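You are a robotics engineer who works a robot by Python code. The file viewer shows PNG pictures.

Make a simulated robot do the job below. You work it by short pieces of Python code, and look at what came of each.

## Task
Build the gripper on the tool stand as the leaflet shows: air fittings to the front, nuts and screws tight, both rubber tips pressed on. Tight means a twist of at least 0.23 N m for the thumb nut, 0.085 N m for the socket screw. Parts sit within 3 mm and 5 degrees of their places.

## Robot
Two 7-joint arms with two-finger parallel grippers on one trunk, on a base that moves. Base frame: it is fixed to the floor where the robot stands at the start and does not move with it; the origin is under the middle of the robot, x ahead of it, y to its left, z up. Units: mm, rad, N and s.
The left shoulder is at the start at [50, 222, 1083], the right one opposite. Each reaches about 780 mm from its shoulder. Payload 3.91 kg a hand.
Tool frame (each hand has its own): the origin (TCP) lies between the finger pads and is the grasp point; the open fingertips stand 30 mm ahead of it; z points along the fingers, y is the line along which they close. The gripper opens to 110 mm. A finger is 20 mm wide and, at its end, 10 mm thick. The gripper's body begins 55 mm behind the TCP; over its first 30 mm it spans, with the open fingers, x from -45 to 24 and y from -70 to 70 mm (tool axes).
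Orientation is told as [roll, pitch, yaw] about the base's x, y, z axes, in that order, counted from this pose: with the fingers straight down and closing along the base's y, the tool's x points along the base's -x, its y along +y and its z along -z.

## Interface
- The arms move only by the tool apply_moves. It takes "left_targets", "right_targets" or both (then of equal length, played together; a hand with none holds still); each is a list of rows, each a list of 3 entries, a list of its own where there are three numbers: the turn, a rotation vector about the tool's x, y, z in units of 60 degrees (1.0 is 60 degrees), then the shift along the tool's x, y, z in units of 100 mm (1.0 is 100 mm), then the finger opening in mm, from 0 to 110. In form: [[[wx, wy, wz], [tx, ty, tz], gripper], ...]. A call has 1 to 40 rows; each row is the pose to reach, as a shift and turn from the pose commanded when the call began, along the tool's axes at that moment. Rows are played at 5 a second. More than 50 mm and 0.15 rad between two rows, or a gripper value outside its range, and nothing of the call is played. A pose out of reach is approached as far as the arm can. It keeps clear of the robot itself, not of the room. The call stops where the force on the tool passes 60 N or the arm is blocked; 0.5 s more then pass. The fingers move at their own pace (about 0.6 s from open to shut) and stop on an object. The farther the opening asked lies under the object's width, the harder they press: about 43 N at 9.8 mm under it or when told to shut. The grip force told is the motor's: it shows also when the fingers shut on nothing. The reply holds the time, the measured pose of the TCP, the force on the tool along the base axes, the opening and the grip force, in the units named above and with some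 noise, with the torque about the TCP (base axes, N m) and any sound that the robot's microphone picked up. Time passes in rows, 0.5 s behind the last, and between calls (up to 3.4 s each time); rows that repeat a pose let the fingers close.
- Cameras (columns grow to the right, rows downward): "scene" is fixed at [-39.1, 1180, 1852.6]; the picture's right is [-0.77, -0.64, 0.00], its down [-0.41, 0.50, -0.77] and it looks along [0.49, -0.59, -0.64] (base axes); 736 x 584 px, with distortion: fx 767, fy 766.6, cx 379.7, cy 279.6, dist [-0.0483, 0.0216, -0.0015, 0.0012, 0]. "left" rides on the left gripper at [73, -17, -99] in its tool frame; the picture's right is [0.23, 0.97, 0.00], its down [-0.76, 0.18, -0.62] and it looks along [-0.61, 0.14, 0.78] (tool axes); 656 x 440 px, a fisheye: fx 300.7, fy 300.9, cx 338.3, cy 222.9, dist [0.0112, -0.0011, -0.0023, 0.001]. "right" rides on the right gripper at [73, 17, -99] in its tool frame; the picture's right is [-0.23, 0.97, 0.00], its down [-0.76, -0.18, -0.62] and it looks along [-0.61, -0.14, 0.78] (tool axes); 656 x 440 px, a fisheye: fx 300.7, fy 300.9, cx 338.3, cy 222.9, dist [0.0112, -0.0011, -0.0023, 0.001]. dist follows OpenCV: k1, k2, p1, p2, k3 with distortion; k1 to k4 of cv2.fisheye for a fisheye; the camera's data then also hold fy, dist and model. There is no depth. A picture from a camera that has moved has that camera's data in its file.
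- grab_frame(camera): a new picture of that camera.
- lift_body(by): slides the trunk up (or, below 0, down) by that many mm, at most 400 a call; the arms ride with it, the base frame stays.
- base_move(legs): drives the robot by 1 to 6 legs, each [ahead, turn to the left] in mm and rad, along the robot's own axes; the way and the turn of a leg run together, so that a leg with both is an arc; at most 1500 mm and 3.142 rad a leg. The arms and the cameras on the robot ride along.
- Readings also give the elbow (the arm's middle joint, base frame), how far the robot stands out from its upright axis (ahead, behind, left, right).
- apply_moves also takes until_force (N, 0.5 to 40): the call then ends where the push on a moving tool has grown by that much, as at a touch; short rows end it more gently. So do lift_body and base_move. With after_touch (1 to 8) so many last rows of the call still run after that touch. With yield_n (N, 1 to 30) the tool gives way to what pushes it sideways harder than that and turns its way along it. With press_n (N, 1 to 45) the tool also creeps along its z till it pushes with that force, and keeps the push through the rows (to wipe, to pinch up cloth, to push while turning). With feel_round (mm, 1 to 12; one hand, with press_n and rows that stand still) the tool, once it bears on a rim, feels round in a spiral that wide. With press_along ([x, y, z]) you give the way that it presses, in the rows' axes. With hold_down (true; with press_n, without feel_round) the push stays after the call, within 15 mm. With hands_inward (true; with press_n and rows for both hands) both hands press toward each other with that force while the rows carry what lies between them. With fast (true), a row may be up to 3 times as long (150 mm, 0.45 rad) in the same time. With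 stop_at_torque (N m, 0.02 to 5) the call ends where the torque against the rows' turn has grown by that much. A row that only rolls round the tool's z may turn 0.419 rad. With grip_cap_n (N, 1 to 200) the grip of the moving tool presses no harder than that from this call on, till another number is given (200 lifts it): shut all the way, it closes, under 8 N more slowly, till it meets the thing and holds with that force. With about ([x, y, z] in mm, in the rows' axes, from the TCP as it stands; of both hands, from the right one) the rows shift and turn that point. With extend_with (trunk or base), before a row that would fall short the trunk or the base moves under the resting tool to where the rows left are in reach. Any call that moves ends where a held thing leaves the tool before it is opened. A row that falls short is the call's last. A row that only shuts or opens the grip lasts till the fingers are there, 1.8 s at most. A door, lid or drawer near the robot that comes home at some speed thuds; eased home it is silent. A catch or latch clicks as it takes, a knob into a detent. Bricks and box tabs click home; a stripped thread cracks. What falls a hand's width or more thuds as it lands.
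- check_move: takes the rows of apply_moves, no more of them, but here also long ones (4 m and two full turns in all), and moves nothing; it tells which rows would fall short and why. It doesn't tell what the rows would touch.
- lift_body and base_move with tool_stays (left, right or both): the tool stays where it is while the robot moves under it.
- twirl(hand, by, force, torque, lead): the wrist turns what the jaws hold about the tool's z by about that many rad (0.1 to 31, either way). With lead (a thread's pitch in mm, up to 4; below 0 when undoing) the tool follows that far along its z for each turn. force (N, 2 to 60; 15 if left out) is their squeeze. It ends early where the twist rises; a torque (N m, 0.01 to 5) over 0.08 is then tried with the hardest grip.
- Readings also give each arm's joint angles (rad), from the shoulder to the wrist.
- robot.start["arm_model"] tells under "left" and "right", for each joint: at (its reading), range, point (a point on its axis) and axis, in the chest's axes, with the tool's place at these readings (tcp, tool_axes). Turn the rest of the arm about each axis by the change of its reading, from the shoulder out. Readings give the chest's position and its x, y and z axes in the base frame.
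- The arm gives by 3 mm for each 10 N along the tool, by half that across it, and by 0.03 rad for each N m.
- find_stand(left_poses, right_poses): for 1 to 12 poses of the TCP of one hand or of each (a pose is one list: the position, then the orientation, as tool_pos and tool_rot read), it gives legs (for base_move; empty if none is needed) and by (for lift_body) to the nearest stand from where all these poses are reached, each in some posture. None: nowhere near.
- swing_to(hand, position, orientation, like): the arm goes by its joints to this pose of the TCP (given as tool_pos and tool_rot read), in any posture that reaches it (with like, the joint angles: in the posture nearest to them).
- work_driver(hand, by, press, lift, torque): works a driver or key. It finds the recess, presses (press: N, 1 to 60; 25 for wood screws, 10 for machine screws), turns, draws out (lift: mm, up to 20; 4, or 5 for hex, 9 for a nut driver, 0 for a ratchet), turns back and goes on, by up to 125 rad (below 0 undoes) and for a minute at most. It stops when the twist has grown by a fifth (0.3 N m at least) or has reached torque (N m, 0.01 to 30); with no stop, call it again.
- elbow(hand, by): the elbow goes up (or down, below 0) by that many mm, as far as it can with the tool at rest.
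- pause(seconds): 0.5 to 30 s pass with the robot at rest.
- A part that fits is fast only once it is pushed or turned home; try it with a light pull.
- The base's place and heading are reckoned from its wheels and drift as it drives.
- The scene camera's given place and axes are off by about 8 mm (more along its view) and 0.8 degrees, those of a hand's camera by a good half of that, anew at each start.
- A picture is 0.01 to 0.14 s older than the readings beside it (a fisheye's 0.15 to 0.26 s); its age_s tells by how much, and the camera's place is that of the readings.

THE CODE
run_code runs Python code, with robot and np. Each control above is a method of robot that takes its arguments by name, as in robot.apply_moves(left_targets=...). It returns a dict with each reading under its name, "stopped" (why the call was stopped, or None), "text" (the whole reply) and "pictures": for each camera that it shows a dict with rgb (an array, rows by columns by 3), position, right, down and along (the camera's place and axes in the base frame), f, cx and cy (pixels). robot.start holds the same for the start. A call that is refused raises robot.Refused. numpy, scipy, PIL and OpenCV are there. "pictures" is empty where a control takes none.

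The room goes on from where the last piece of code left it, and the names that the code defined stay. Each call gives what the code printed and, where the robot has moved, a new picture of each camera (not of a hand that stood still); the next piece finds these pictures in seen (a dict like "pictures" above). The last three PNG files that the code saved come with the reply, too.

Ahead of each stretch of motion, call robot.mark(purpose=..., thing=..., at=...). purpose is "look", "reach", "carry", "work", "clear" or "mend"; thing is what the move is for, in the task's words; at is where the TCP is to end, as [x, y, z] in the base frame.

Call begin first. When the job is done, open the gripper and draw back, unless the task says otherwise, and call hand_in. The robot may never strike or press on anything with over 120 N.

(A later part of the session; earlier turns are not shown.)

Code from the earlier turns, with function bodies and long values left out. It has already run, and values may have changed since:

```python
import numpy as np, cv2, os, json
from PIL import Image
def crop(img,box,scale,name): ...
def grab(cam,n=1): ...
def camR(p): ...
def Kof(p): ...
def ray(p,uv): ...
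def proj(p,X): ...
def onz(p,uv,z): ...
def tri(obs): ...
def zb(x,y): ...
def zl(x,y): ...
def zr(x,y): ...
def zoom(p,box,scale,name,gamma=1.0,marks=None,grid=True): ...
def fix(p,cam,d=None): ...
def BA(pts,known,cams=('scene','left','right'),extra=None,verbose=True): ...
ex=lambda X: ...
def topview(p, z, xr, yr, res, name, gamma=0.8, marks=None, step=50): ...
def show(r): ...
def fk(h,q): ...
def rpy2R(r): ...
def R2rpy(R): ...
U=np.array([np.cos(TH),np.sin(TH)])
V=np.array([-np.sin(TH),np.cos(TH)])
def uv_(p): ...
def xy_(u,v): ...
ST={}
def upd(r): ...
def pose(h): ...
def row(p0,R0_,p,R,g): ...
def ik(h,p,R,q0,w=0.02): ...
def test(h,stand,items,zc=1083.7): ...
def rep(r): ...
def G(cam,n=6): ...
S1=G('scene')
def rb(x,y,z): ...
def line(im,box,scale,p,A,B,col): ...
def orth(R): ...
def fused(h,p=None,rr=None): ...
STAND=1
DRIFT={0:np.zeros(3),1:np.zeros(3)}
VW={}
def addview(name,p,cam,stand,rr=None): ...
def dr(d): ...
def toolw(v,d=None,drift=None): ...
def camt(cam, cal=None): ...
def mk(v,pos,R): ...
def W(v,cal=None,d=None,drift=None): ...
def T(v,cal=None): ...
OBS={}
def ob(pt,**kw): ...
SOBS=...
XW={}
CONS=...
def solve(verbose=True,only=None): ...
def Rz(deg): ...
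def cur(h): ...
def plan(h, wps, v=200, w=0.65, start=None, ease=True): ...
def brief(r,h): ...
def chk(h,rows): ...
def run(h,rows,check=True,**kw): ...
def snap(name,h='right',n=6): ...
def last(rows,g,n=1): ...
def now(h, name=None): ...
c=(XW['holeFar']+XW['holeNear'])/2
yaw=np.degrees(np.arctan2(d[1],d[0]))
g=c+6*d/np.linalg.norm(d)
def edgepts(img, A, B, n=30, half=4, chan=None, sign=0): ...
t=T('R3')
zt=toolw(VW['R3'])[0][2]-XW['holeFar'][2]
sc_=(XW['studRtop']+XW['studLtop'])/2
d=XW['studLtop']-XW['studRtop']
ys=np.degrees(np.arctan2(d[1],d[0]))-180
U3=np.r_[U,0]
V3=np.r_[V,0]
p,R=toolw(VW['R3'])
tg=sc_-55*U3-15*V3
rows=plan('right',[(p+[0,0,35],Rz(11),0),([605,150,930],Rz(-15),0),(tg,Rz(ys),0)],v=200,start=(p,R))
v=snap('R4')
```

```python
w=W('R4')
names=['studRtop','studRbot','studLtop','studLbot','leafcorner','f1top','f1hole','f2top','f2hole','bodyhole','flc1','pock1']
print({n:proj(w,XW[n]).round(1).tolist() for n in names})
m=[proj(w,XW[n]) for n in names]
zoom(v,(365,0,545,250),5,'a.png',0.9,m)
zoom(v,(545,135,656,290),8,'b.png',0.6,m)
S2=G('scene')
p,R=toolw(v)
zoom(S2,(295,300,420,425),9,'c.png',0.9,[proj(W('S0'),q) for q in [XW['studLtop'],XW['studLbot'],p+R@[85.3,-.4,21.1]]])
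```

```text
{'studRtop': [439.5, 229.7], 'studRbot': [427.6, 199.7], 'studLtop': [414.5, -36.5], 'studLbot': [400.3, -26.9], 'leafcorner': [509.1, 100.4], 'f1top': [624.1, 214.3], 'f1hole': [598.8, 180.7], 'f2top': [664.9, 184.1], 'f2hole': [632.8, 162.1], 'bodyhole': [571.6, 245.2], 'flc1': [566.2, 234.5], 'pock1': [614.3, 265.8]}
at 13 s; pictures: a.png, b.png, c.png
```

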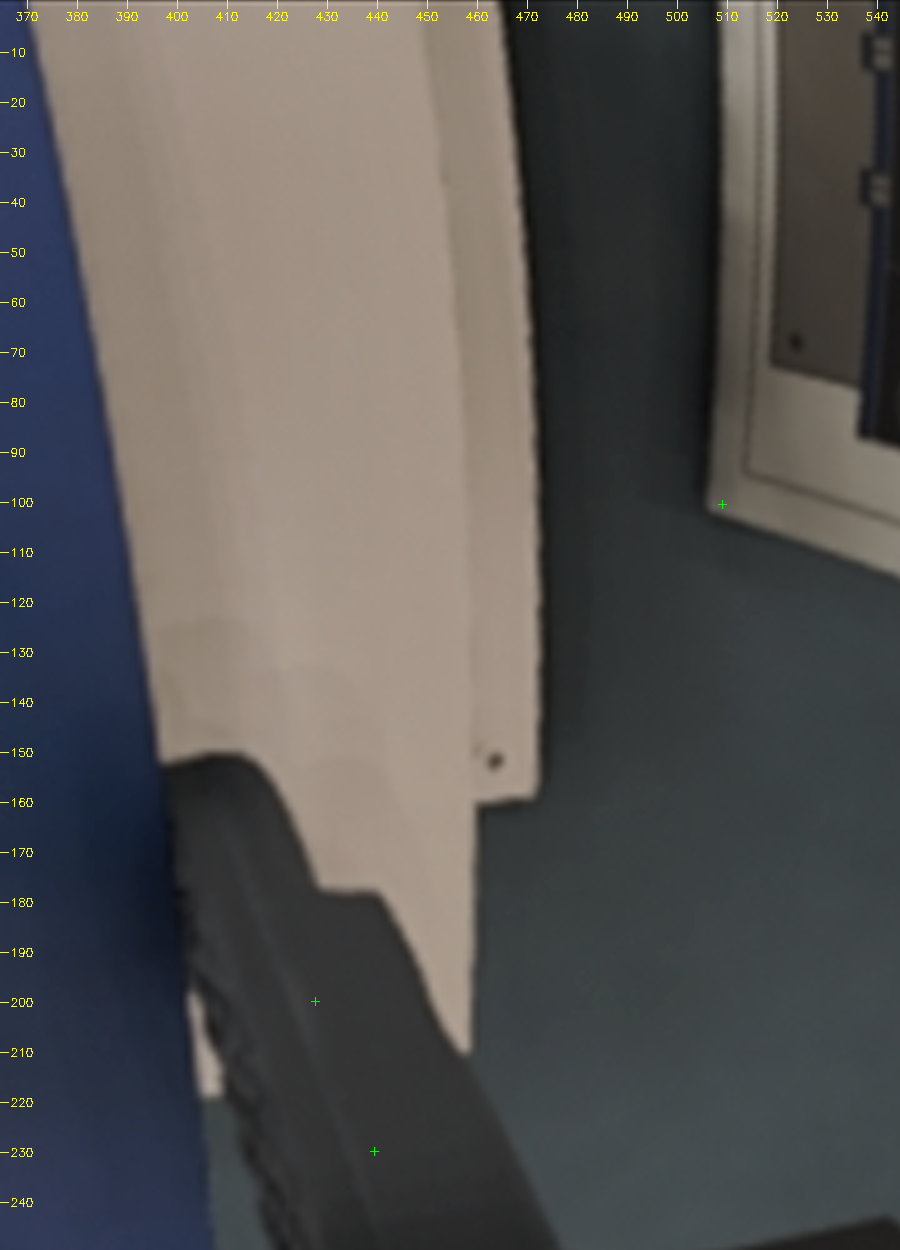

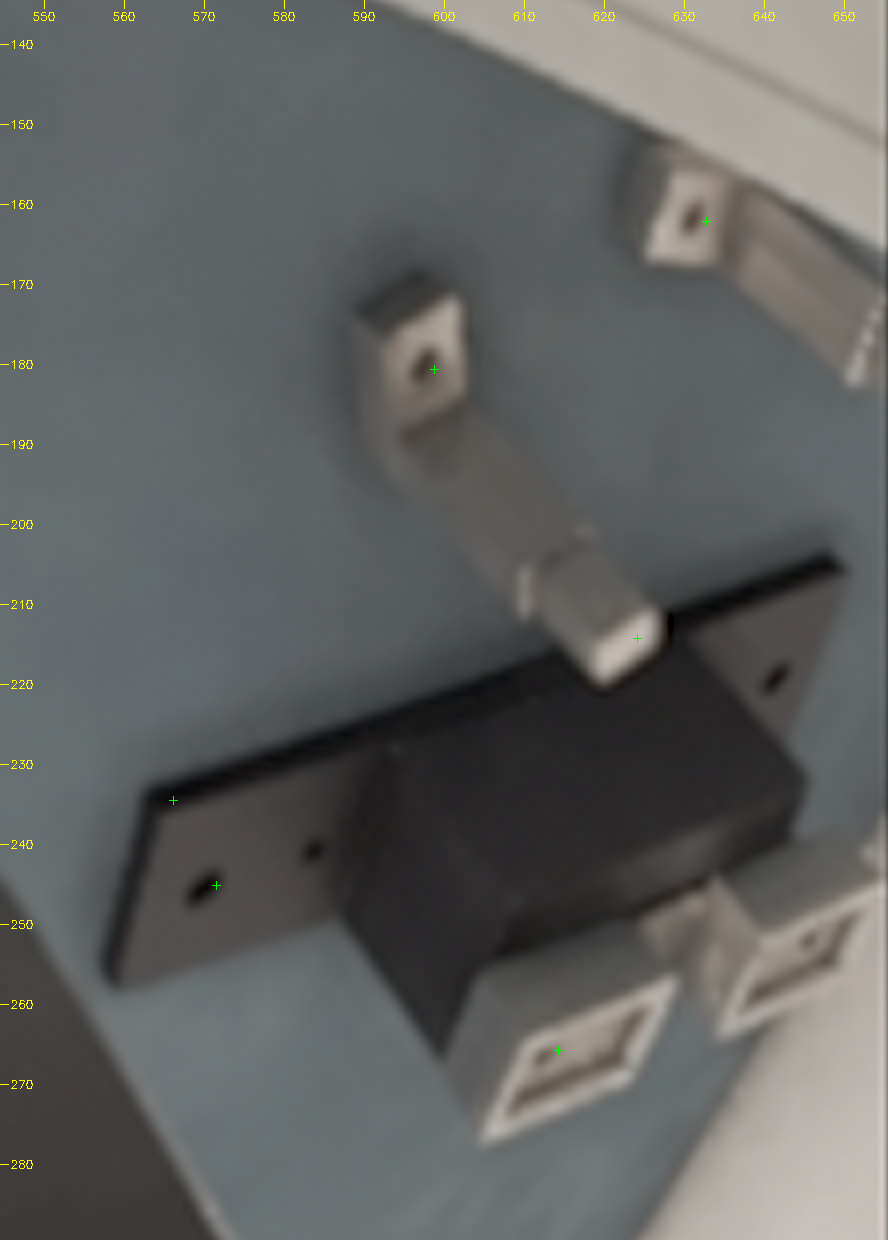

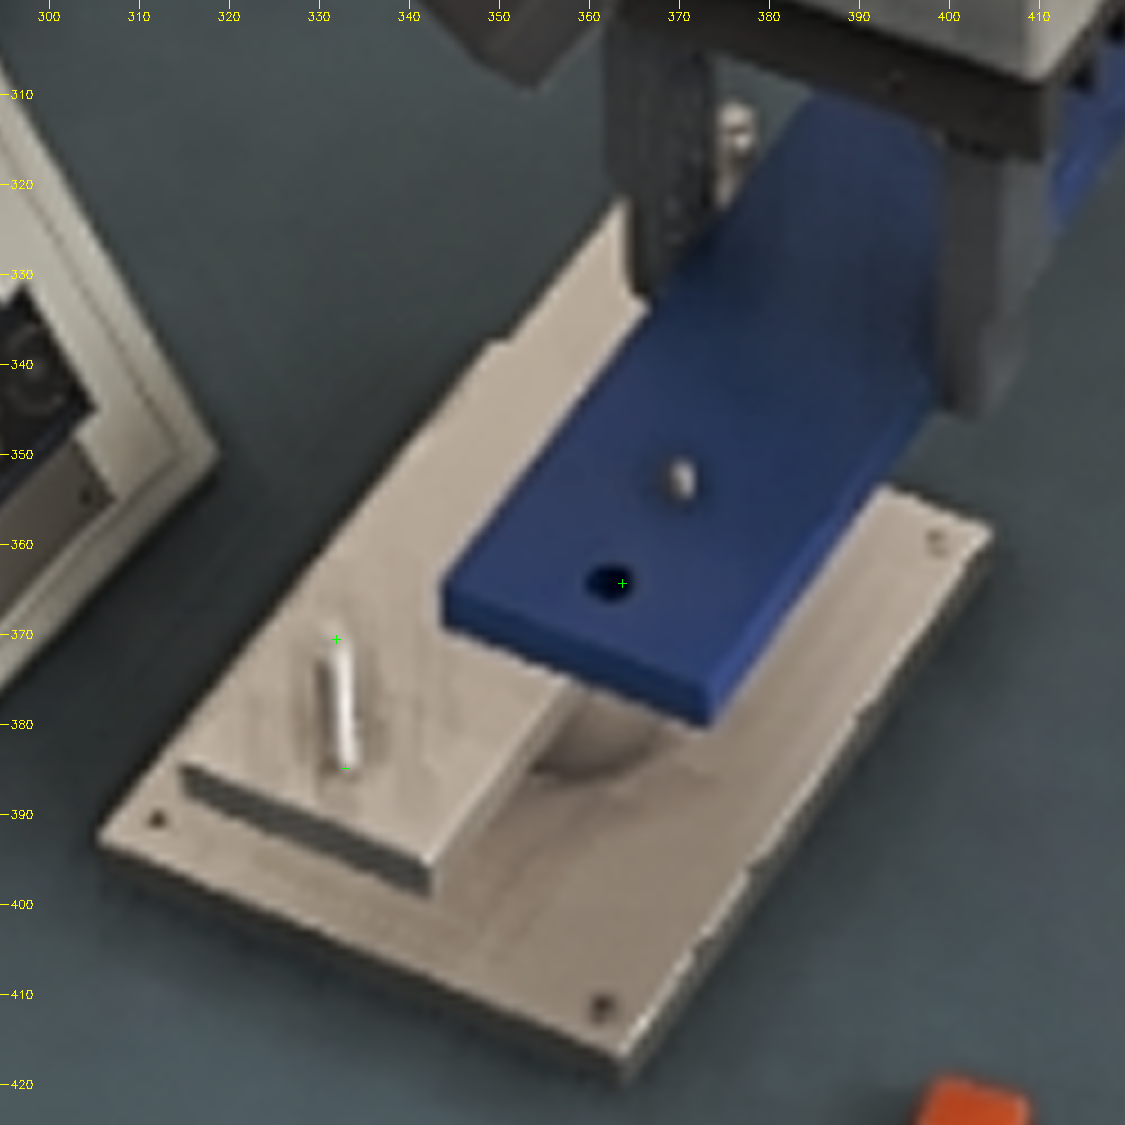

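```python
ob('f1top',R4=(622.8,215));ob('f1hole',R4=(597.6,180.3));ob('f2hole',R4=(631.2,161.8));ob('bodyhole',R4=(570,245.4));ob('pock1',R4=(612.5,266.5));ob('flc1',R4=(563.3,235))
ob('leafcorner',R4=(506.5,101.5))
ob('bolt3',R4=(463.6,151.8));ob('bolt4',S0=(312,390.6));ob('bolt1',S0=(398.7,359.6));ob('bolt2',S0=(361.5,411.3))
ob('bodypin',S0=(306.6,262.9),R4=(583.8,240.8),L1=(68.3,181.3));ob('bodyhole2',R4=(641.6,219.2));ob('pock2',R4=(645.6,251.8),S0=(267.2,232.3))
XW['bolt3']=onz(W('R4'),OBS['bolt3']['R4'],807.7);XW['bolt4']=onz(W('S0'),OBS['bolt4']['S0'],807.7);XW['bodyhole2']=onz(W('R4'),OBS['bodyhole2']['R4'],802.5)
SOBS.append(('R4',(85.3,-.3,21.1),(362.3,364.3),0.5))
def standcons(X):
    c=(X['studLtop']+X['studRtop'])/2; d=(X['studLtop']-X['studRtop'])[:2]; L=np.linalg.norm(d); d=d/L; n=np.array([d[1],-d[0]])
    b=[(X['bolt%d'%i]-c)[:2] for i in(1,2,3,4)]
    return [(L-160)/.2,*((b[0]+b[3])/.2),*((b[1]+b[2])/.2),((b[0]-b[1])@n)/.2,((b[0]-b[2])@d)/.2,(X['bolt1'][2]-X['bolt3'][2])/.2,(X['bolt1'][2]-X['bolt4'][2])/.2,
      (np.linalg.norm(X['holeFar']-X['holeNear'])-160)/.2,(X['bodyhole'][2]-X['bodyhole2'][2])/.2,(X['bodyhole'][2]-X['bodypin'][2])/.2,(X['pock1'][2]-X['pock2'][2])/.2]
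CONS.append(standcons)
solve(only=['studRtop','studLtop','studRbot','bolt1','bolt2','bolt3','bolt4','bodyhole','bodyhole2','bodypin','pock1','pock2','f1top','f1hole','f2top','f2hole'])
sc_=(XW['studRtop']+XW['studLtop'])/2; d=XW['studLtop']-XW['studRtop']; ys=np.degrees(np.arctan2(d[1],d[0]))-180; print(sc_,ys)
w=W('R4'); p,R=toolw(VW['R4']); print(p,np.degrees(R2rpy(R)).round(2).tolist())
def linefit(P):
    c=P.mean(0); _,_,Vt=np.linalg.svd((P-c)[:,:2]); dd=Vt[0]; nn=np.array([dd[1],-dd[0]])
    return c,np.degrees(np.arctan2(dd[1],dd[0]))%180,np.std((P-c)[:,:2]@nn)
e=np.r_[edgepts(v['rgb'],(464,3),(471,60),12,3),edgepts(v['rgb'],(471,60),(472.5,152),16,3)]; c,a,s_=linefit(onz(w,e,XW['bolt1'][2])); print('base edge',(c-sc_)@U3,a,s_)
e=np.r_[edgepts(v['rgb'],(449,3),(456,60),12,2),edgepts(v['rgb'],(456,60),(459,110),8,2),edgepts(v['rgb'],(460,165),(458.5,205),12,2)]; c,a,s_=linefit(onz(w,e,XW['studRbot'][2])); print('top edge',(c-sc_)@U3,a,s_)
print('end edge',(onz(w,(407,219),XW['studRbot'][2])-sc_)@V3)
```

```text
cost 41.3 192
scene [-0.5, 0.25, 0.53] [ 1.2 -1.5 -0.6] 
left [0.07, 0.13, 0.01] [-1.2 -1.4  5.1] [ 70.9 -17.7 -93.7]
right [0.12, 0.21, -0.68] [-2.3  0.3 -1.6] [  74.5   14.9 -100. ]
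drift {1: [2.7131, 3.0102, 0.0017]}
studRtop [613.8 387.6 899.1] {'S0': [0.1, 1.0]}
studRbot [613.8 387.6 862.9] {}
bodyhole [871.8 274.1 805.2] {}
f1top [870.  370.2 859.2] {}
f1hole [860.2 383.1 807.2] {}
f2top [932.2 415.5 859.2] {}
f2hole [916.2 414.9 807.2] {}
pock1 [911.7 287.1 864. ] {}
bolt1 [562.2 386.8 809.6] {}
bolt2 [535.3 526.2 809.7] {}
studLtop [583.5 544.7 899. ] {}
bolt3 [662.  406.1 809.6] {}
bolt4 [635.2 545.5 809.6] {}
bodypin [897.2 281.8 805.2] {}
bodyhole2 [1025.8  320.5  805.2] {}
pock2 [982.1 308.2 864. ] {}
tool [('L0', [0.9, -0.1]), ('L0', [0.2, -0.4]), ('L0', [-0.8, 0.1]), ('R1', [-0.1, -1.3]), ('R1', [0.6, 1.5]), ('R1', [-0.7, -0.9]), ('R1', [-0.9, 0.5]), ('R2', [0.3, -0.7]), ('R2', [0.9, 1.5]), ('R2', [-1.1, -0.3]), ('R2', [-0.4, 1.6])]
[598.7 466.1 899. ] -79.06633550598478
[549.1 441.1 952. ] [0.0, -0.18, -78.58]
base edge 59.36915442096842 100.9500480803552 0.10584066339799135
top edge 27.603823542633698 101.15345744083342 0.14029995478494758
end edge -95.4702795075917
at 13 s; pictures: none, as the robot has not moved
```

```python
SC=np.array([598.8,466.1,863.0]); YS=-79.0
Rt=Rz(YS); tg=SC-Rt@np.array([5.3,-0.3,0]); tg[2]=936.3
p,R=toolw(VW['R4'])
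rows=plan('right',[(p*0.2+tg*0.8+[0,0,3],Rt,0),(tg,Rt,0)],v=90,start=(p,R))
r=run('right',rows); print(tg)
v=snap('R5'); w=W('R5')
zoom(v,(265,0,335,40),14,'a.png',0.6,[proj(w,XW['studLtop'])])
S2=G('scene')
zoom(S2,(295,280,420,425),8,'b.png',0.8,[proj(W('S0'),q) for q in [XW['studLtop'],XW['studLbot'],XW['studRtop']]])
```

```text
t 14.0 stop None | world [601.1 458.8 937. ] rpy [-0.27, 0.22, -79.05] F [-0.2, 0.0, -3.5] Tq [0.0, -0.06, 0.02] w 55.7 42.8 q [1.833, 0.126, -1.883, 1.096, -1.204, 1.449, -0.141] chest z 1083.2
   > right joints allow a turn about the tool's z of: [3.316, -2.793]
[600.1 461.  936.3]
at 14 s; pictures: scene, right, a.png, b.png
```

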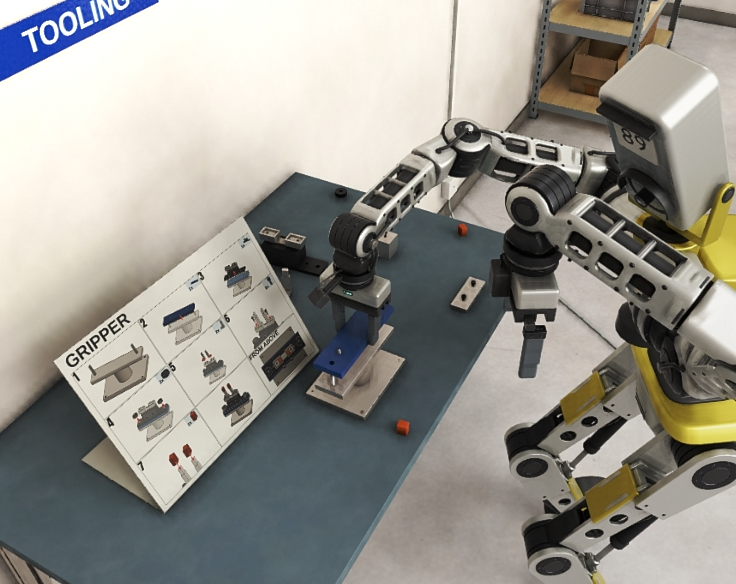

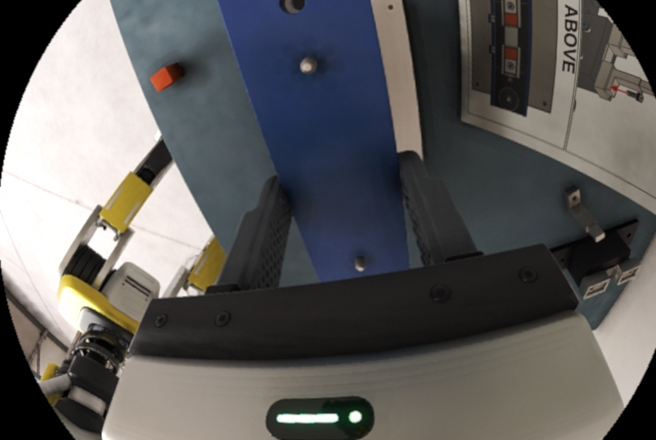

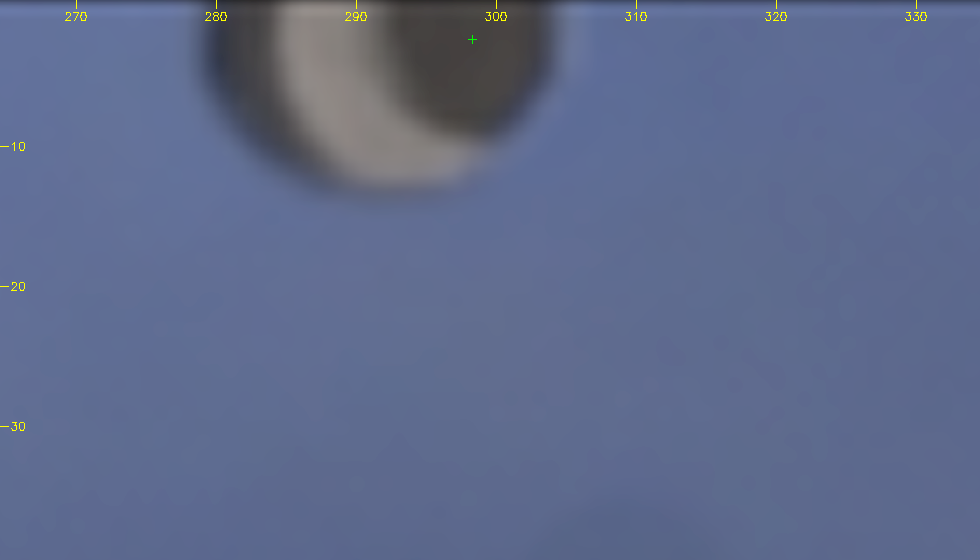

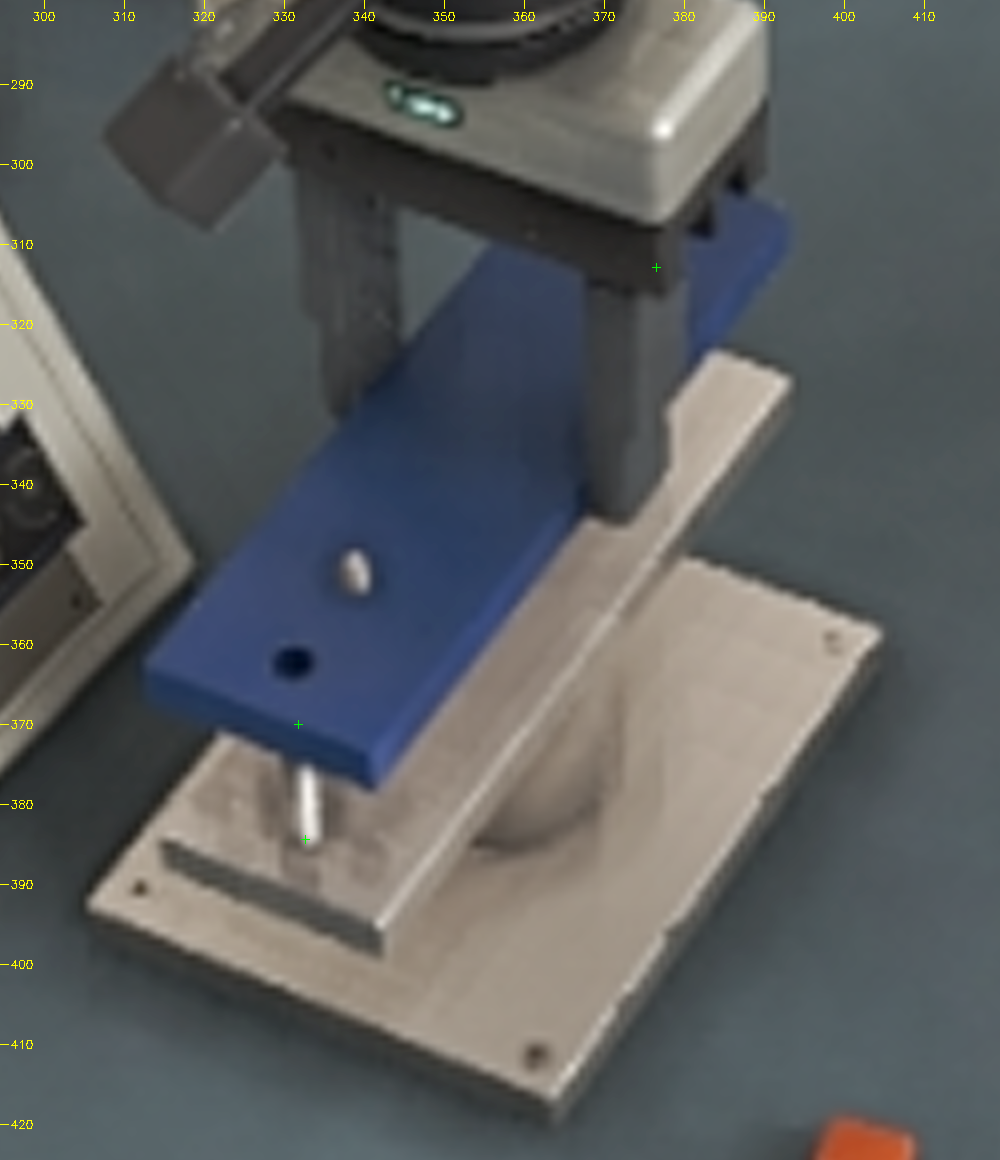

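```python
names=['bolt4','leafcorner','f1top','f1hole','pock1','pock2']
m=[proj(w,XW[n]) for n in names]; print(np.array(m))
zoom(v,(365,0,485,160),7,'a.png',0.8,m)
zoom(v,(545,175,656,310),8,'b.png',0.6,m)
zoom(v,(455,0,656,135),6,'c.png',0.7)
```

```text
[[389.8   7.8]
 [460.9 121.4]
 [599.5 237.7]
 [573.8 199.1]
 [591.2 288.9]
 [629.9 272.2]]
at 14 s; pictures: a.png, b.png, c.png
```

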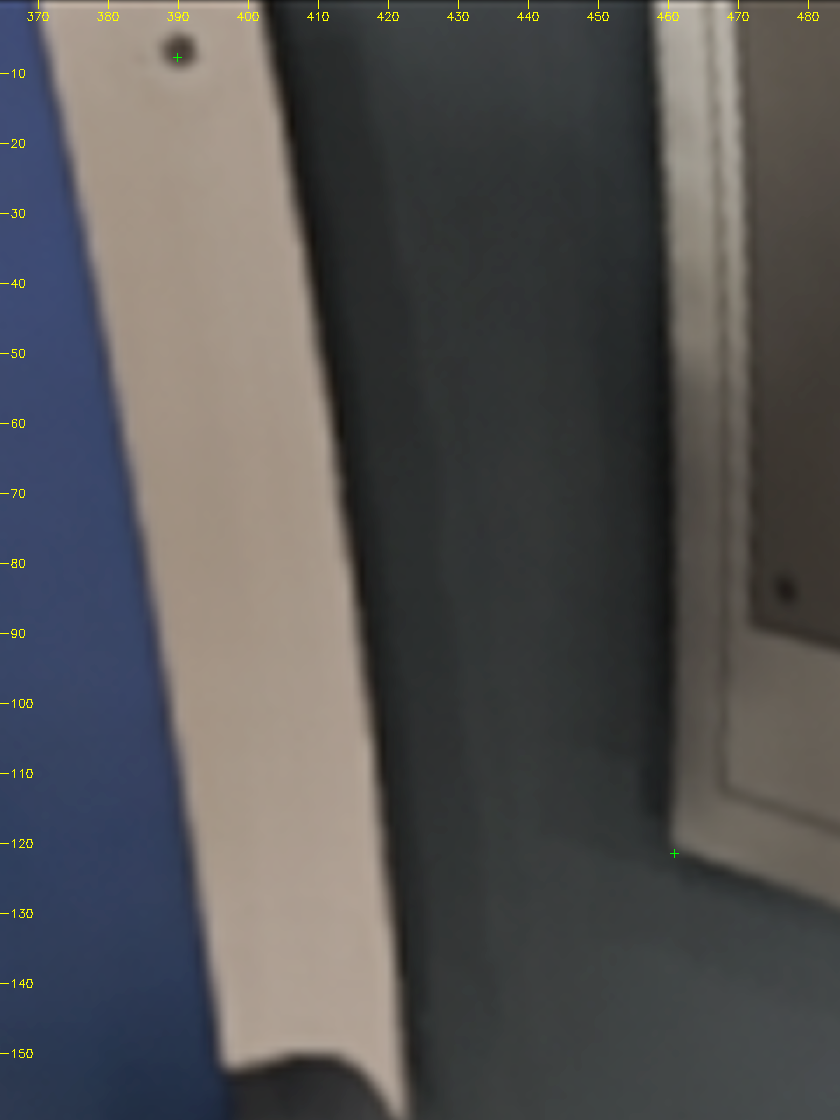

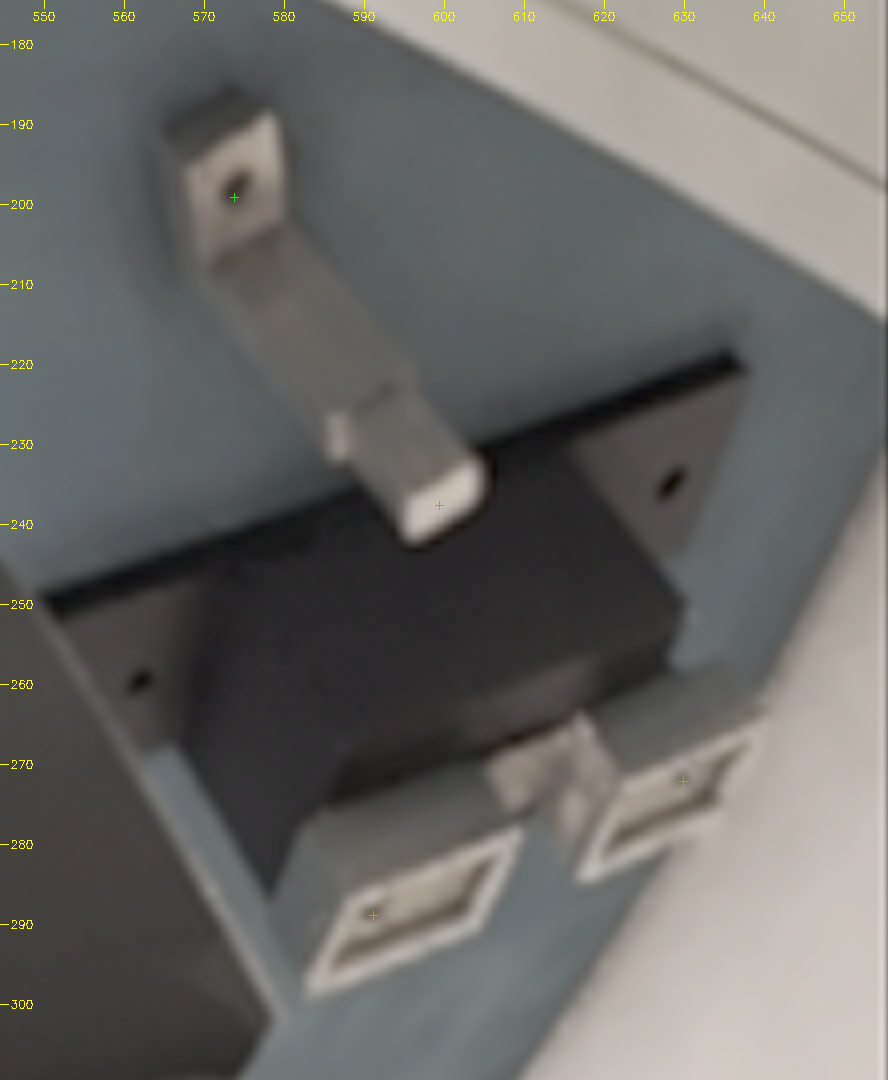

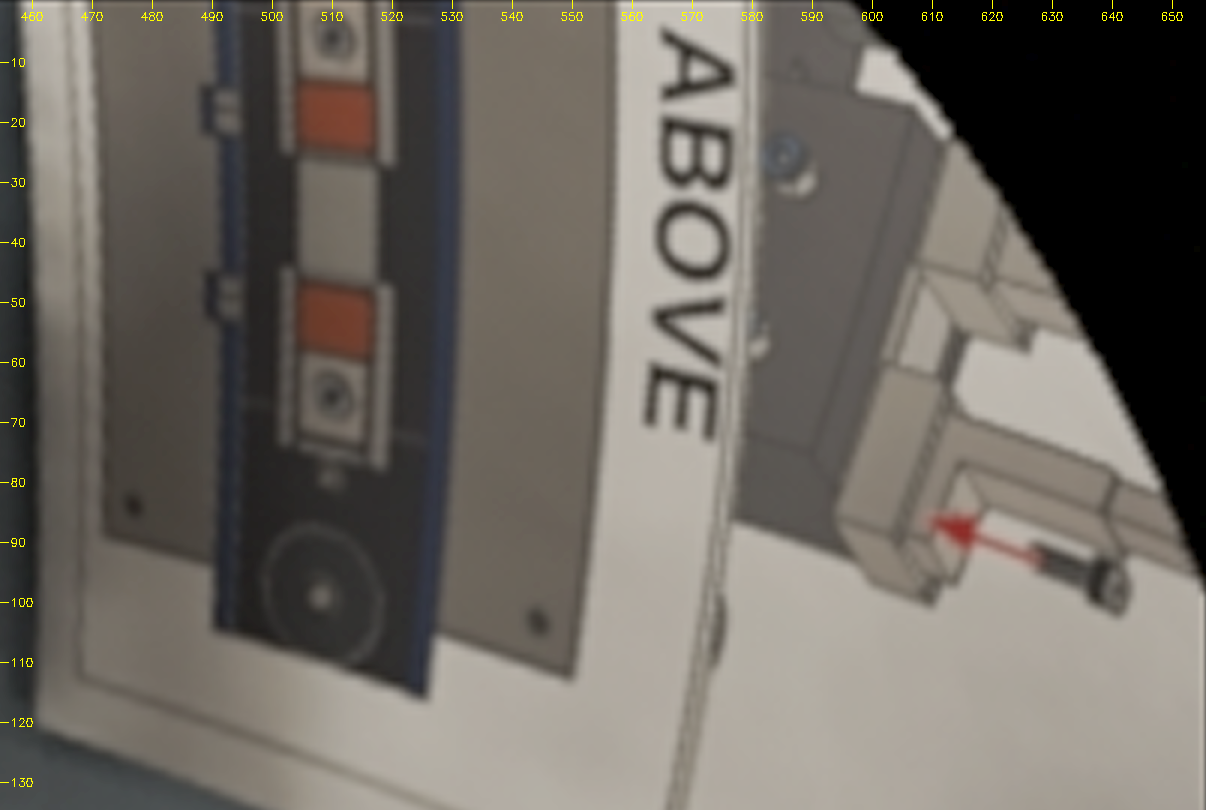

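```python
ob('bolt4',R5=(390.2,6.9));ob('leafcorner',R5=(460.5,120.5));ob('f1top',R5=(599.8,237.1));ob('f1hole',R5=(573.9,197.9));ob('pock1',R5=(591.3,288.2));ob('pock2',R5=(630,271.3));ob('bodypin',R5=(562.1,259.6));ob('bodyhole2',R5=(628.3,234.9))
ob('studLtop',R5=(300.3,1.6))
SOBS.append(('R5',(85.3,-.3,21.1),(331.1,362.3),0.5))
solve(only=['studRtop','studLtop','studRbot'])
def intool(name,X):
    p,R=toolw(VW[name]); return (np.array(X)-p)@R
print('studs in tool',intool('R5',XW['studLtop']),intool('R5',XW['studRtop']))
t=T('R5'); print('hole',onz(t,(292,2.7),21.1),'stud',onz(t,(300.3,1.6),intool('R5',XW['studLtop'])[2]))
w=W('R5');p,R=toolw(VW['R5']);print(p,np.degrees(R2rpy(R)).round(2).tolist())
e=np.r_[edgepts(v['rgb'],(403,3),(415,75),12,3),edgepts(v['rgb'],(415,75),(423,152),16,3)]; c,a,s_=linefit(onz(w,e,XW['bolt1'][2])); print('base edge',(c-(XW['studRtop']+XW['studLtop'])/2)@U3,a,s_)
for A,B in[((219,5),(243,85)),((245,90),(275,168)),((298,228),(317,277)),((371,5),(386,85)),((386,85),(396,145)),((403,215),(409,262))]:
    e=edgepts(v['rgb'],A,B,4,chan=[-1,0,1.]); print(onz(t,e,21.1)[:,:2].round(1).tolist())
```

```text
cost 44.7 212
scene [-0.5, 0.23, 0.52] [ 1.3 -1.4 -1.6] 
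left [0.09, 0.14, -0.0] [-1.2 -1.4  5.2] [ 70.8 -17.7 -93.6]
right [0.11, 0.23, -0.69] [-2.4  0.3 -1.4] [ 74.4  14.8 -99.9]
drift {1: [2.7285, 3.1293, 0.0016]}
studRtop [614.1 387.8 898.4] {'S0': [0.0, 1.1]}
studRbot [614.1 387.8 862.3] {}
studLtop [584.1 544.9 898.3] {}
tool [('L0', [0.8, -0.1]), ('L0', [0.2, -0.4]), ('L0', [-0.8, 0.2]), ('R1', [-0.1, -1.5]), ('R1', [0.7, 1.4]), ('R1', [-0.4, -1.0]), ('R1', [-0.6, 0.5]), ('R2', [0.3, -0.8]), ('R2', [1.0, 1.4]), ('R2', [-0.8, -0.4]), ('R2', [-0.1, 1.6])]
studs in tool [86.6  0.3 39. ] [-73.4   0.2  38.3]
hole [85.4 -0.8 21.1] stud [86.5  0.4 39. ]
[600.4 459.7 937. ] [-0.31, 0.23, -79.12]
base edge 59.716162898260734 100.85439947604611 0.10870325263947754
[[94.2, -28.6], [82.4, -28.7], [70.7, -28.6], [58.9, -28.6]]
[[56.6, -28.7], [44.4, -28.5], [31.7, -28.4], [18.1, -28.1]]
[[-18.4, -28.0], [-30.3, -28.1], [-43.3, -28.1], [-57.8, -28.1]]
[[77.9, 27.2], [67.2, 27.3], [56.3, 27.4], [45.1, 27.4]]
[[45.1, 27.4], [36.4, 27.3], [27.3, 27.3], [17.7, 27.4]]
[[-21.5, 27.5], [-32.2, 27.3], [-43.9, 27.6], [-56.9, 27.6]]
at 14 s; pictures: none, as the robot has not moved
```

```python
def down_rows(h,dxy,rot,zs,g,zdir=(0,0,1)):
    zdir=np.array(zdir,float)
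    return [[(np.array(rot)/np.radians(60)).tolist(),((np.array([dxy[0],dxy[1],0])+zdir*z)/100).tolist(),g] for z in zs]
zd=R.T@np.array([0,0,-1.]); print(zd.round(4).tolist())
zs=[1,2.5,4,5.2,6.4,7.6,9,10.5,12.5,15,19,23,27,31,34,36.5,38.5,40,41,42,43,44,45]
rows=down_rows('right',(1.1,0.75),(0,0,0.0037),zs,0,zd)
r=run('right',rows,until_force=5)
v=snap('R6')
```

```text
[-0.004, 0.0054, 1.0]
t 18.9 stop stopped in row 22 (right hand): the force on the tool changed by as much as was asked; the commanded pose now lies on the row's line, as far along as the tool got | world [600.4 459.8 897.1] rpy [-0.21, -0.23, -79.4] F [0.1, -0.4, -2.1] Tq [0.01, 0.0, 0.02] w 55.7 42.7 q [1.766, 0.115, -1.913, 1.094, -1.243, 1.389, -0.127] chest z 1083.2
   > right joints allow a turn about the tool's z of: [3.316, -2.793]
   > stopped in row 22 (right hand): the force on the tool changed by as much as was asked; the commanded pose now lies on the row's line, as far along as the tool got
at 19 s; pictures: scene, right
```

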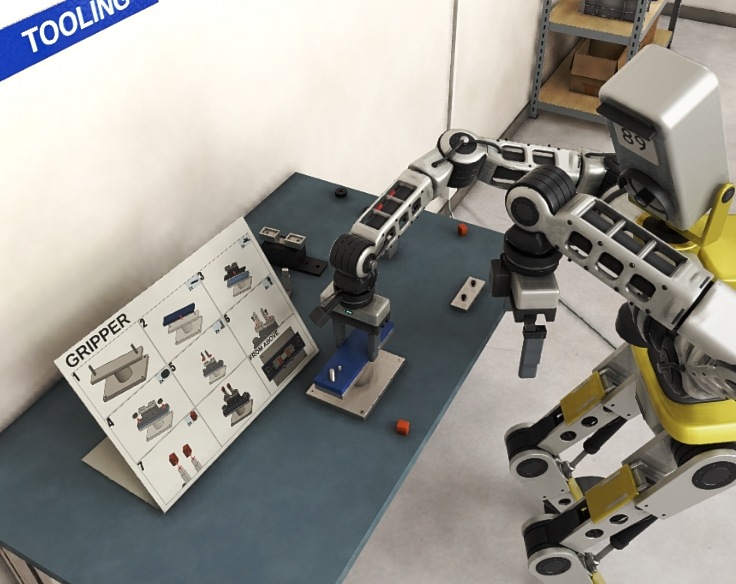

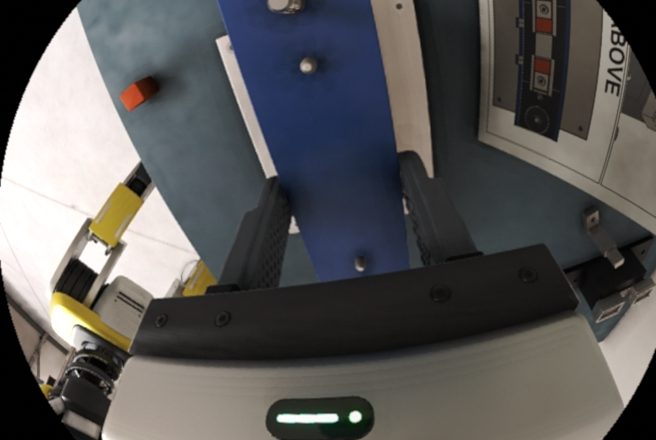

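```python
def robpts(P): 
    A,b=dr(DRIFT[STAND]); c=np.array(ST['chest position']);c[2]=0; Rb=orth(np.array(ST['chest axes']).T)
    return (np.array(P)@Rb.T+c)@A.T+b
def overlay(view,w,box,scale,name,gamma=0.8):
    im=zoom(view,box,scale,None,gamma)
    for z,col in((770,(255,0,0)),):
        for x in(0,50,100,150): line(im,box,scale,w,robpts([x,-200,z]),robpts([x,200,z]),col)
        for y in(-200,-100,0,100,200): line(im,box,scale,w,robpts([0,y,z]),robpts([150,y,z]),col)
    for x,col in((50,(0,255,0)),(100,(0,255,255))):
        line(im,box,scale,w,robpts([x,0,600]),robpts([x,0,1100]),col)
        for z in range(600,1101,100): line(im,box,scale,w,robpts([x,-20,z]),robpts([x,20,z]),col)
    Image.fromarray(im).save(name)
overlay(VW['R4'],W('R4'),(20,80,260,440),3.5,'a.png')
overlay(S1,W('S0'),(490,200,736,584),3,'b.png')
```

```text
at 19 s; pictures: a.png, b.png
```

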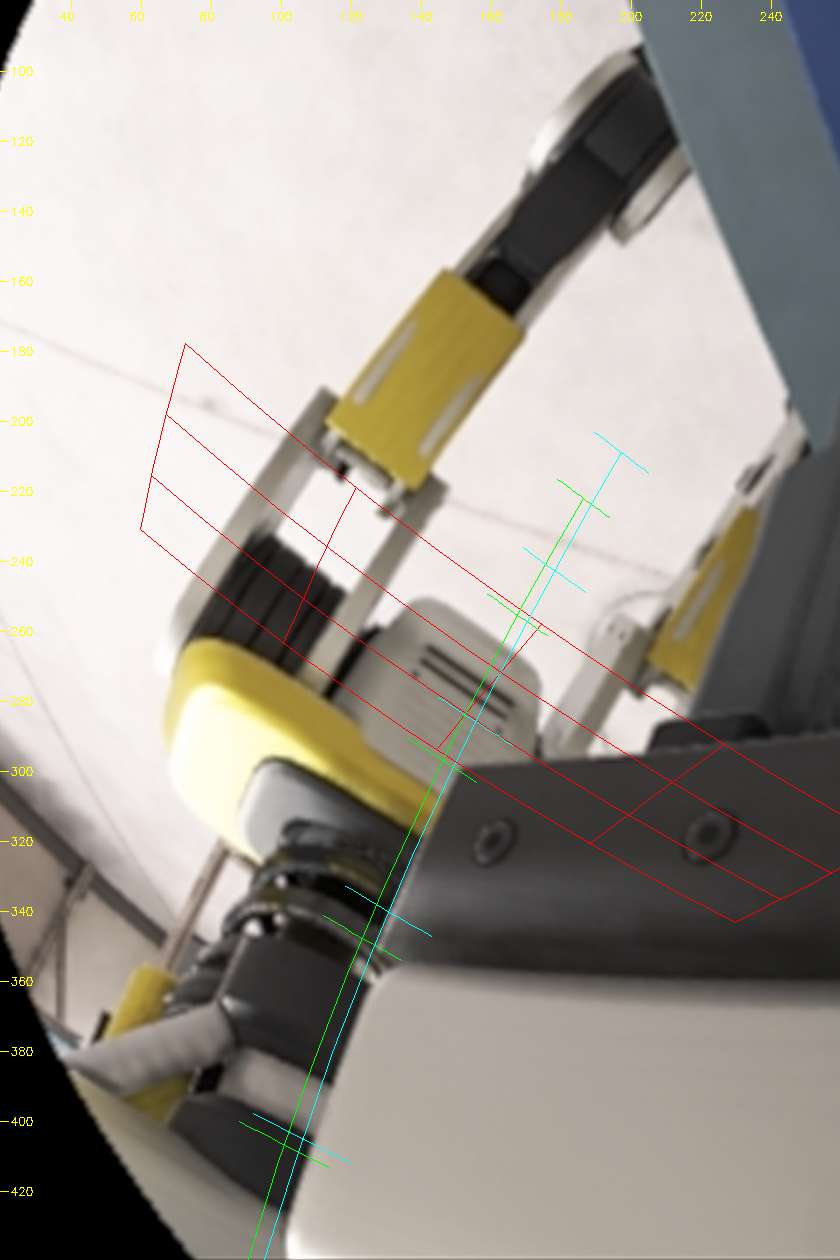

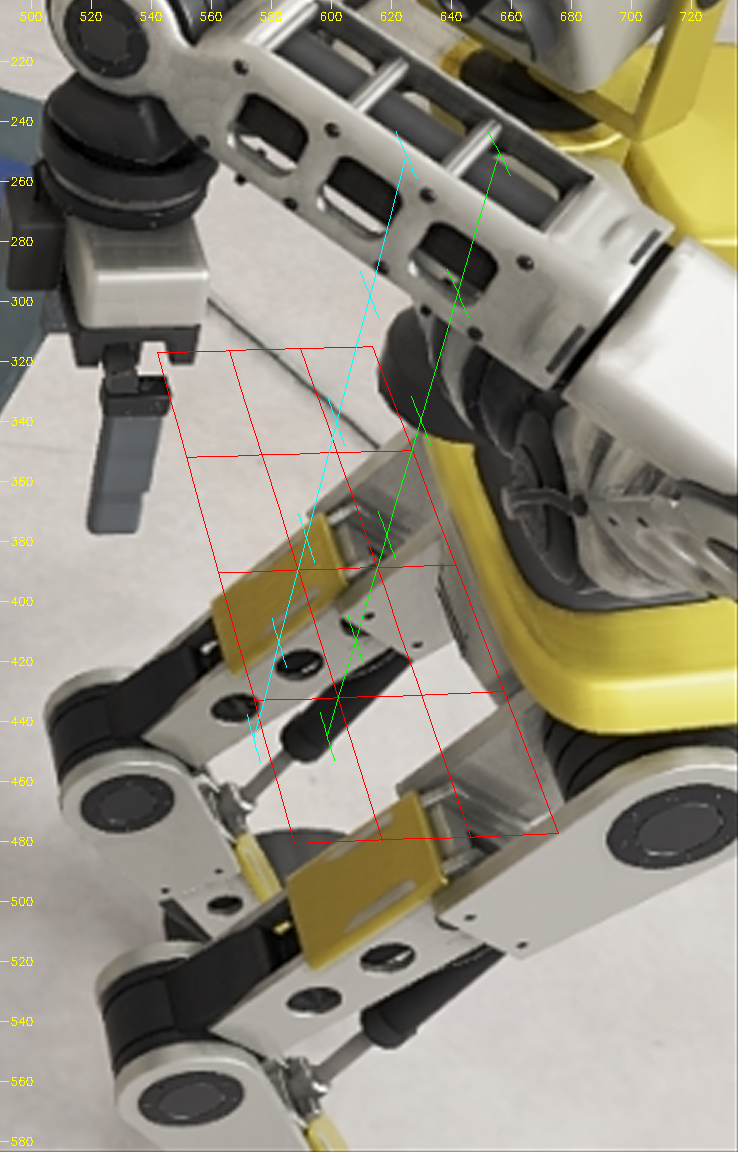

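```python
def torob(P):
    A,b=dr(DRIFT[STAND]); c=np.array(ST['chest position']);c[2]=0; Rb=orth(np.array(ST['chest axes']).T)
    return ((np.array(P)-b)@A-c)@Rb
for a,b in [((638,494),(112,200.5)),((628,463),(138.5,220)),((595,522),(146.5,156.5)),((585,492),(169.5,176)),((634,501),(111,190.5)),((622,462),(147,217))]:
    P,e=tri([(W('S0'),a),(W('R4'),b)]); print(torob(P),e)
P,e=tri([(W('S0'),(676,442)),(W('R4'),(79,263))]); print('pelvis corner',torob(P),e)
TH=np.radians(11.0); C0=XW['tablecorner'][:2].copy(); U=np.array([np.cos(TH),np.sin(TH)]); V=np.array([-np.sin(TH),np.cos(TH)]);U3=np.r_[U,0];V3=np.r_[V,0]
for n in('nutfar','pock1','pock2','f1top','f2top','keyhole','scAtop','scBtop','studLtop','studRtop','leafcorner'): print(n,uv_(XW[n]))
print('robot',uv_(robpts([0,0,0])))
for B in [(-150,330,25),(-150,350,30),(-120,350,15)]:
    print(B);test('right',B,[('body',(479,314,860,6)),('stand',(168,548,935,-90)),('nut',(498,40,832,-20)),('studL',(168,628,920,-30)),('nut2',(399,78,832,-20)),('studR',(168,468,920,-30)),('f1',(412,405,865,30)),('f1',(412,405,865,-60)),('f2',(487,435,865,0)),('key',(300,185,930,0)),('drive',(168,580,1080,0))])
```

```text
[ 25.5 154.3 655.9] [array([ 0.2, -0.3]), array([ 0. , -0.3])]
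[ 25.1  85.3 653.7] [array([-0.1,  0.2]), array([-0. ,  0.3])]
[ 88.2 152.2 561.6] [array([-0.4,  0.5]), array([-0.1,  0.6])]
[ 92.2  86.9 565.9] [array([-0.,  0.]), array([-0. ,  0.1])]
[ 36.1 166.2 648.8] [array([-0.5,  0.8]), array([-0.1,  0.9])]
[ 31.2  73.8 640. ] [array([-0.4,  0.7]), array([-0. ,  0.8])]
pelvis corner [-17.4 137.6 786.6] [array([ 0.4, -1. ]), array([-0.1, -1.1])]
nutfar [497.9  39.9]
pock1 [442.6 311.6]
pock2 [515.8 319. ]
f1top [417.5 401.2]
f2top [487.  433.9]
keyhole [299.  187.5]
scAtop [ 79.3 212.5]
scBtop [ 79.4 262.3]
studLtop [169.6 627.1]
studRtop [169.2 467.2]
leafcorner [267.1 518.9]
robot [-302.2  296.7]
(-150, 330, 25)
body       e=0.0 0.00 [1.68, 0.64, -1.91, 1.12, -1.37, 1.37, -2.37] elbow [ 299.6 -384.3 1104.4] d 518
stand      e=0.0 0.00 [2.2, -0.08, -2.12, 1.59, -0.85, 1.08, 0.16] elbow [ 294.6 -182.7 1249.9] d 438
nut        e=0.0 0.00 [1.9, 1.08, -2.39, 1.07, -1.16, 1.2, -2.51] elbow [ 199.3 -478.  1119.1] d 524
studL      e=0.0 0.00 [2.05, -0.32, -2.12, 1.16, -0.82, 1.2, -0.98] elbow [ 300.9 -113.2 1202.7] d 511
nut2       e=0.0 0.00 [2.23, 1.33, -2.57, 1.68, -1.46, 1.21, -2.1] elbow [ 124.  -508.9 1120.3] d 421
studR      e=0.0 0.00 [2.22, 0.16, -2.13, 1.93, -1.03, 1.01, -0.76] elbow [ 293.  -254.  1253.7] d 366
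f1         e=0.0 0.00 [1.85, 0.42, -2.17, 1.27, -1.16, 1.21, -2.53] elbow [ 320.3 -329.5 1150. ] d 495
f1         e=0.0 0.00 [1.97, 0.33, -2.42, 1.27, -0.93, 1.08, -1.05] elbow [ 319.5 -305.6 1180.6] d 495
f2         e=0.0 0.00 [1.69, 0.13, -2.26, 0.55, -0.92, 1.35, -2.4] elbow [ 346.6 -244.3 1107. ] d 574
key        e=0.0 0.00 [2.17, 1.34, -2.1, 2.15, -1.43, 1.55, -1.94] elbow [ 126.  -507.8 1123.8] d 315
drive      e=0.0 0.00 [2.17, -0.08, -1.72, 1.23, -0.94, 1.61, -1.43] elbow [ 294.8 -178.2 1248.3] d 502
(-150, 350, 30)
body       e=0.0 0.00 [1.73, 0.85, -1.95, 1.28, -1.39, 1.35, -2.33] elbow [ 258.4 -434.2 1109. ] d 494
stand      e=0.0 0.00 [2.26, 0.07, -2.17, 1.77, -0.89, 1.03, 0.24] elbow [ 287.8 -225.6 1263.7] d 402
nut        e=0.0 0.00 [2.04, 1.26, -2.49, 1.12, -1.22, 1.22, -2.54] elbow [ 148.5 -502.  1115.4] d 517
studL      e=0.0 0.00 [2.13, -0.17, -2.18, 1.39, -0.81, 1.1, -0.91] elbow [ 302.1 -156.2 1228.9] d 475
nut2       e=0.0 0.00 [2.0, 1.62, -2.18, 1.72, -1.62, 1.39, -2.16] elbow [  55.6 -520.3 1073.7] d 413
studR      e=0.0 0.00 [2.0, 0.44, -1.92, 2.08, -1.29, 1.26, -0.56] elbow [ 304.7 -331.6 1193.8] d 330
f1         e=0.0 0.00 [1.78, 0.69, -1.99, 1.45, -1.37, 1.31, -2.44] elbow [ 287.5 -397.9 1124.8] d 465
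f1         e=0.0 0.00 [1.85, 0.66, -2.1, 1.45, -1.3, 1.25, -0.89] elbow [ 288.6 -392.1 1140.4] d 465
f2         e=0.0 0.00 [1.69, 0.45, -1.98, 0.89, -1.26, 1.37, -2.23] elbow [ 325.1 -335.1 1107.8] d 545
key        e=0.0 0.00 [1.89, 1.59, -1.75, 2.21, -1.49, 1.69, -1.99] elbow [  64.5 -520.1 1084.8] d 298
drive      e=0.0 0.00 [2.07, 0.11, -1.56, 1.43, -1.09, 1.69, -1.26] elbow [ 312.3 -234.2 1225.4] d 468
(-120, 350, 15)
body       e=0.0 0.00 [1.66, 0.45, -1.88, 1.09, -1.37, 1.37, -2.38] elbow [ 325.5 -335.  1103.1] d 521
stand      e=0.0 0.00 [2.27, -0.25, -2.07, 1.58, -0.77, 1.04, 0.1] elbow [ 274.2 -133.  1259.1] d 441
nut        e=0.0 0.00 [1.84, 0.88, -2.36, 1.05, -1.11, 1.18, -2.53] elbow [ 246.9 -442.8 1123.3] d 527
studL      e=0.0 0.00 [1.86, -0.4, -1.79, 1.15, -1.19, 1.39, -0.87] elbow [ 306.8  -88.  1154.7] d 514
nut2       e=0.0 0.00 [1.82, 1.2, -2.1, 1.67, -1.51, 1.28, -2.1] elbow [ 171.8 -493.7 1104.7] d 424
studR      e=0.0 0.00 [1.99, 0.11, -1.85, 1.92, -1.24, 1.23, -0.66] elbow [ 324.4 -234.5 1200. ] d 369
f1         e=0.0 0.00 [1.72, 0.3, -1.92, 1.25, -1.34, 1.33, -2.51] elbow [ 337.8 -292.  1119.2] d 498
f1         e=0.0 0.00 [1.8, 0.27, -2.06, 1.25, -1.21, 1.25, -0.96] elbow [ 336.5 -283.2 1139.9] d 498
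f2         e=0.0 0.00 [1.61, -0.04, -1.97, 0.48, -1.2, 1.43, -2.39] elbow [ 346.8 -192.4 1088.7] d 578
key        e=0.0 0.00 [1.97, 1.17, -1.9, 2.13, -1.42, 1.52, -1.94] elbow [ 176.6 -488.3 1130.5] d 318
drive      e=0.0 0.00 [2.15, -0.23, -1.58, 1.21, -0.99, 1.64, -1.42] elbow [ 288.8 -135.3 1240. ] d 504
at 19 s; pictures: none, as the robot has not moved
```

```python
p,R=toolw(VW['R6'])
bc=(XW['bodyhole']+XW['bodyhole2'])/2; d=XW['bodyhole2']-XW['bodyhole']; yb=np.degrees(np.arctan2(d[1],d[0])); print(bc,yb)
hd=np.arctan2(ST['chest axes'][0][1],ST['chest axes'][0][0]); step=165*np.array([np.cos(hd),np.sin(hd),0])
tg=bc-step-10*U3; tg[2]=1000; print(tg)
robot.mark(purpose='clear',thing='blue adapter plate',at=[p[0],p[1],p[2]+60])
r=run('right',[[[0,0,0],[0,0,0],76]]*2+[[[0,0,0],[0,0,-z/100],76] for z in(12,35,60)],check=False)
robot.mark(purpose='reach',thing='gripper body',at=[bc[0],bc[1],855])
rows=plan('right',[([660,360,995],Rz(-45),72),(tg,Rz(yb),70)],v=200,w=0.7)
r=run('right',rows)
```

```text
[949.2 297.4 804.6] 16.81399891510099
[ 814.5  187.7 1000. ]
t 21.2 stop None | world [601.  459.2 956.8] rpy [-0.19, 0.41, -79.34] F [-0.1, 0.1, -0.3] Tq [0.0, 0.0, -0.05] w 75.6 0.0 q [1.857, 0.124, -1.857, 1.079, -1.199, 1.487, -0.143] chest z 1083.3
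   > right joints allow a turn about the tool's z of: [3.316, -2.793]
t 24.4 stop None | world [ 814.2  188.8 1001.3] rpy [-0.29, -0.09, 16.67] F [-0.3, 0.1, -0.8] Tq [-0.04, -0.03, 0.01] w 70.7 0.0 q [1.93, 0.902, -1.791, 1.25, -1.386, 1.702, -2.384] chest z 1083.2
   > right joints allow a turn about the tool's z of: [5.411, -0.524]
at 24 s; pictures: scene, right
```

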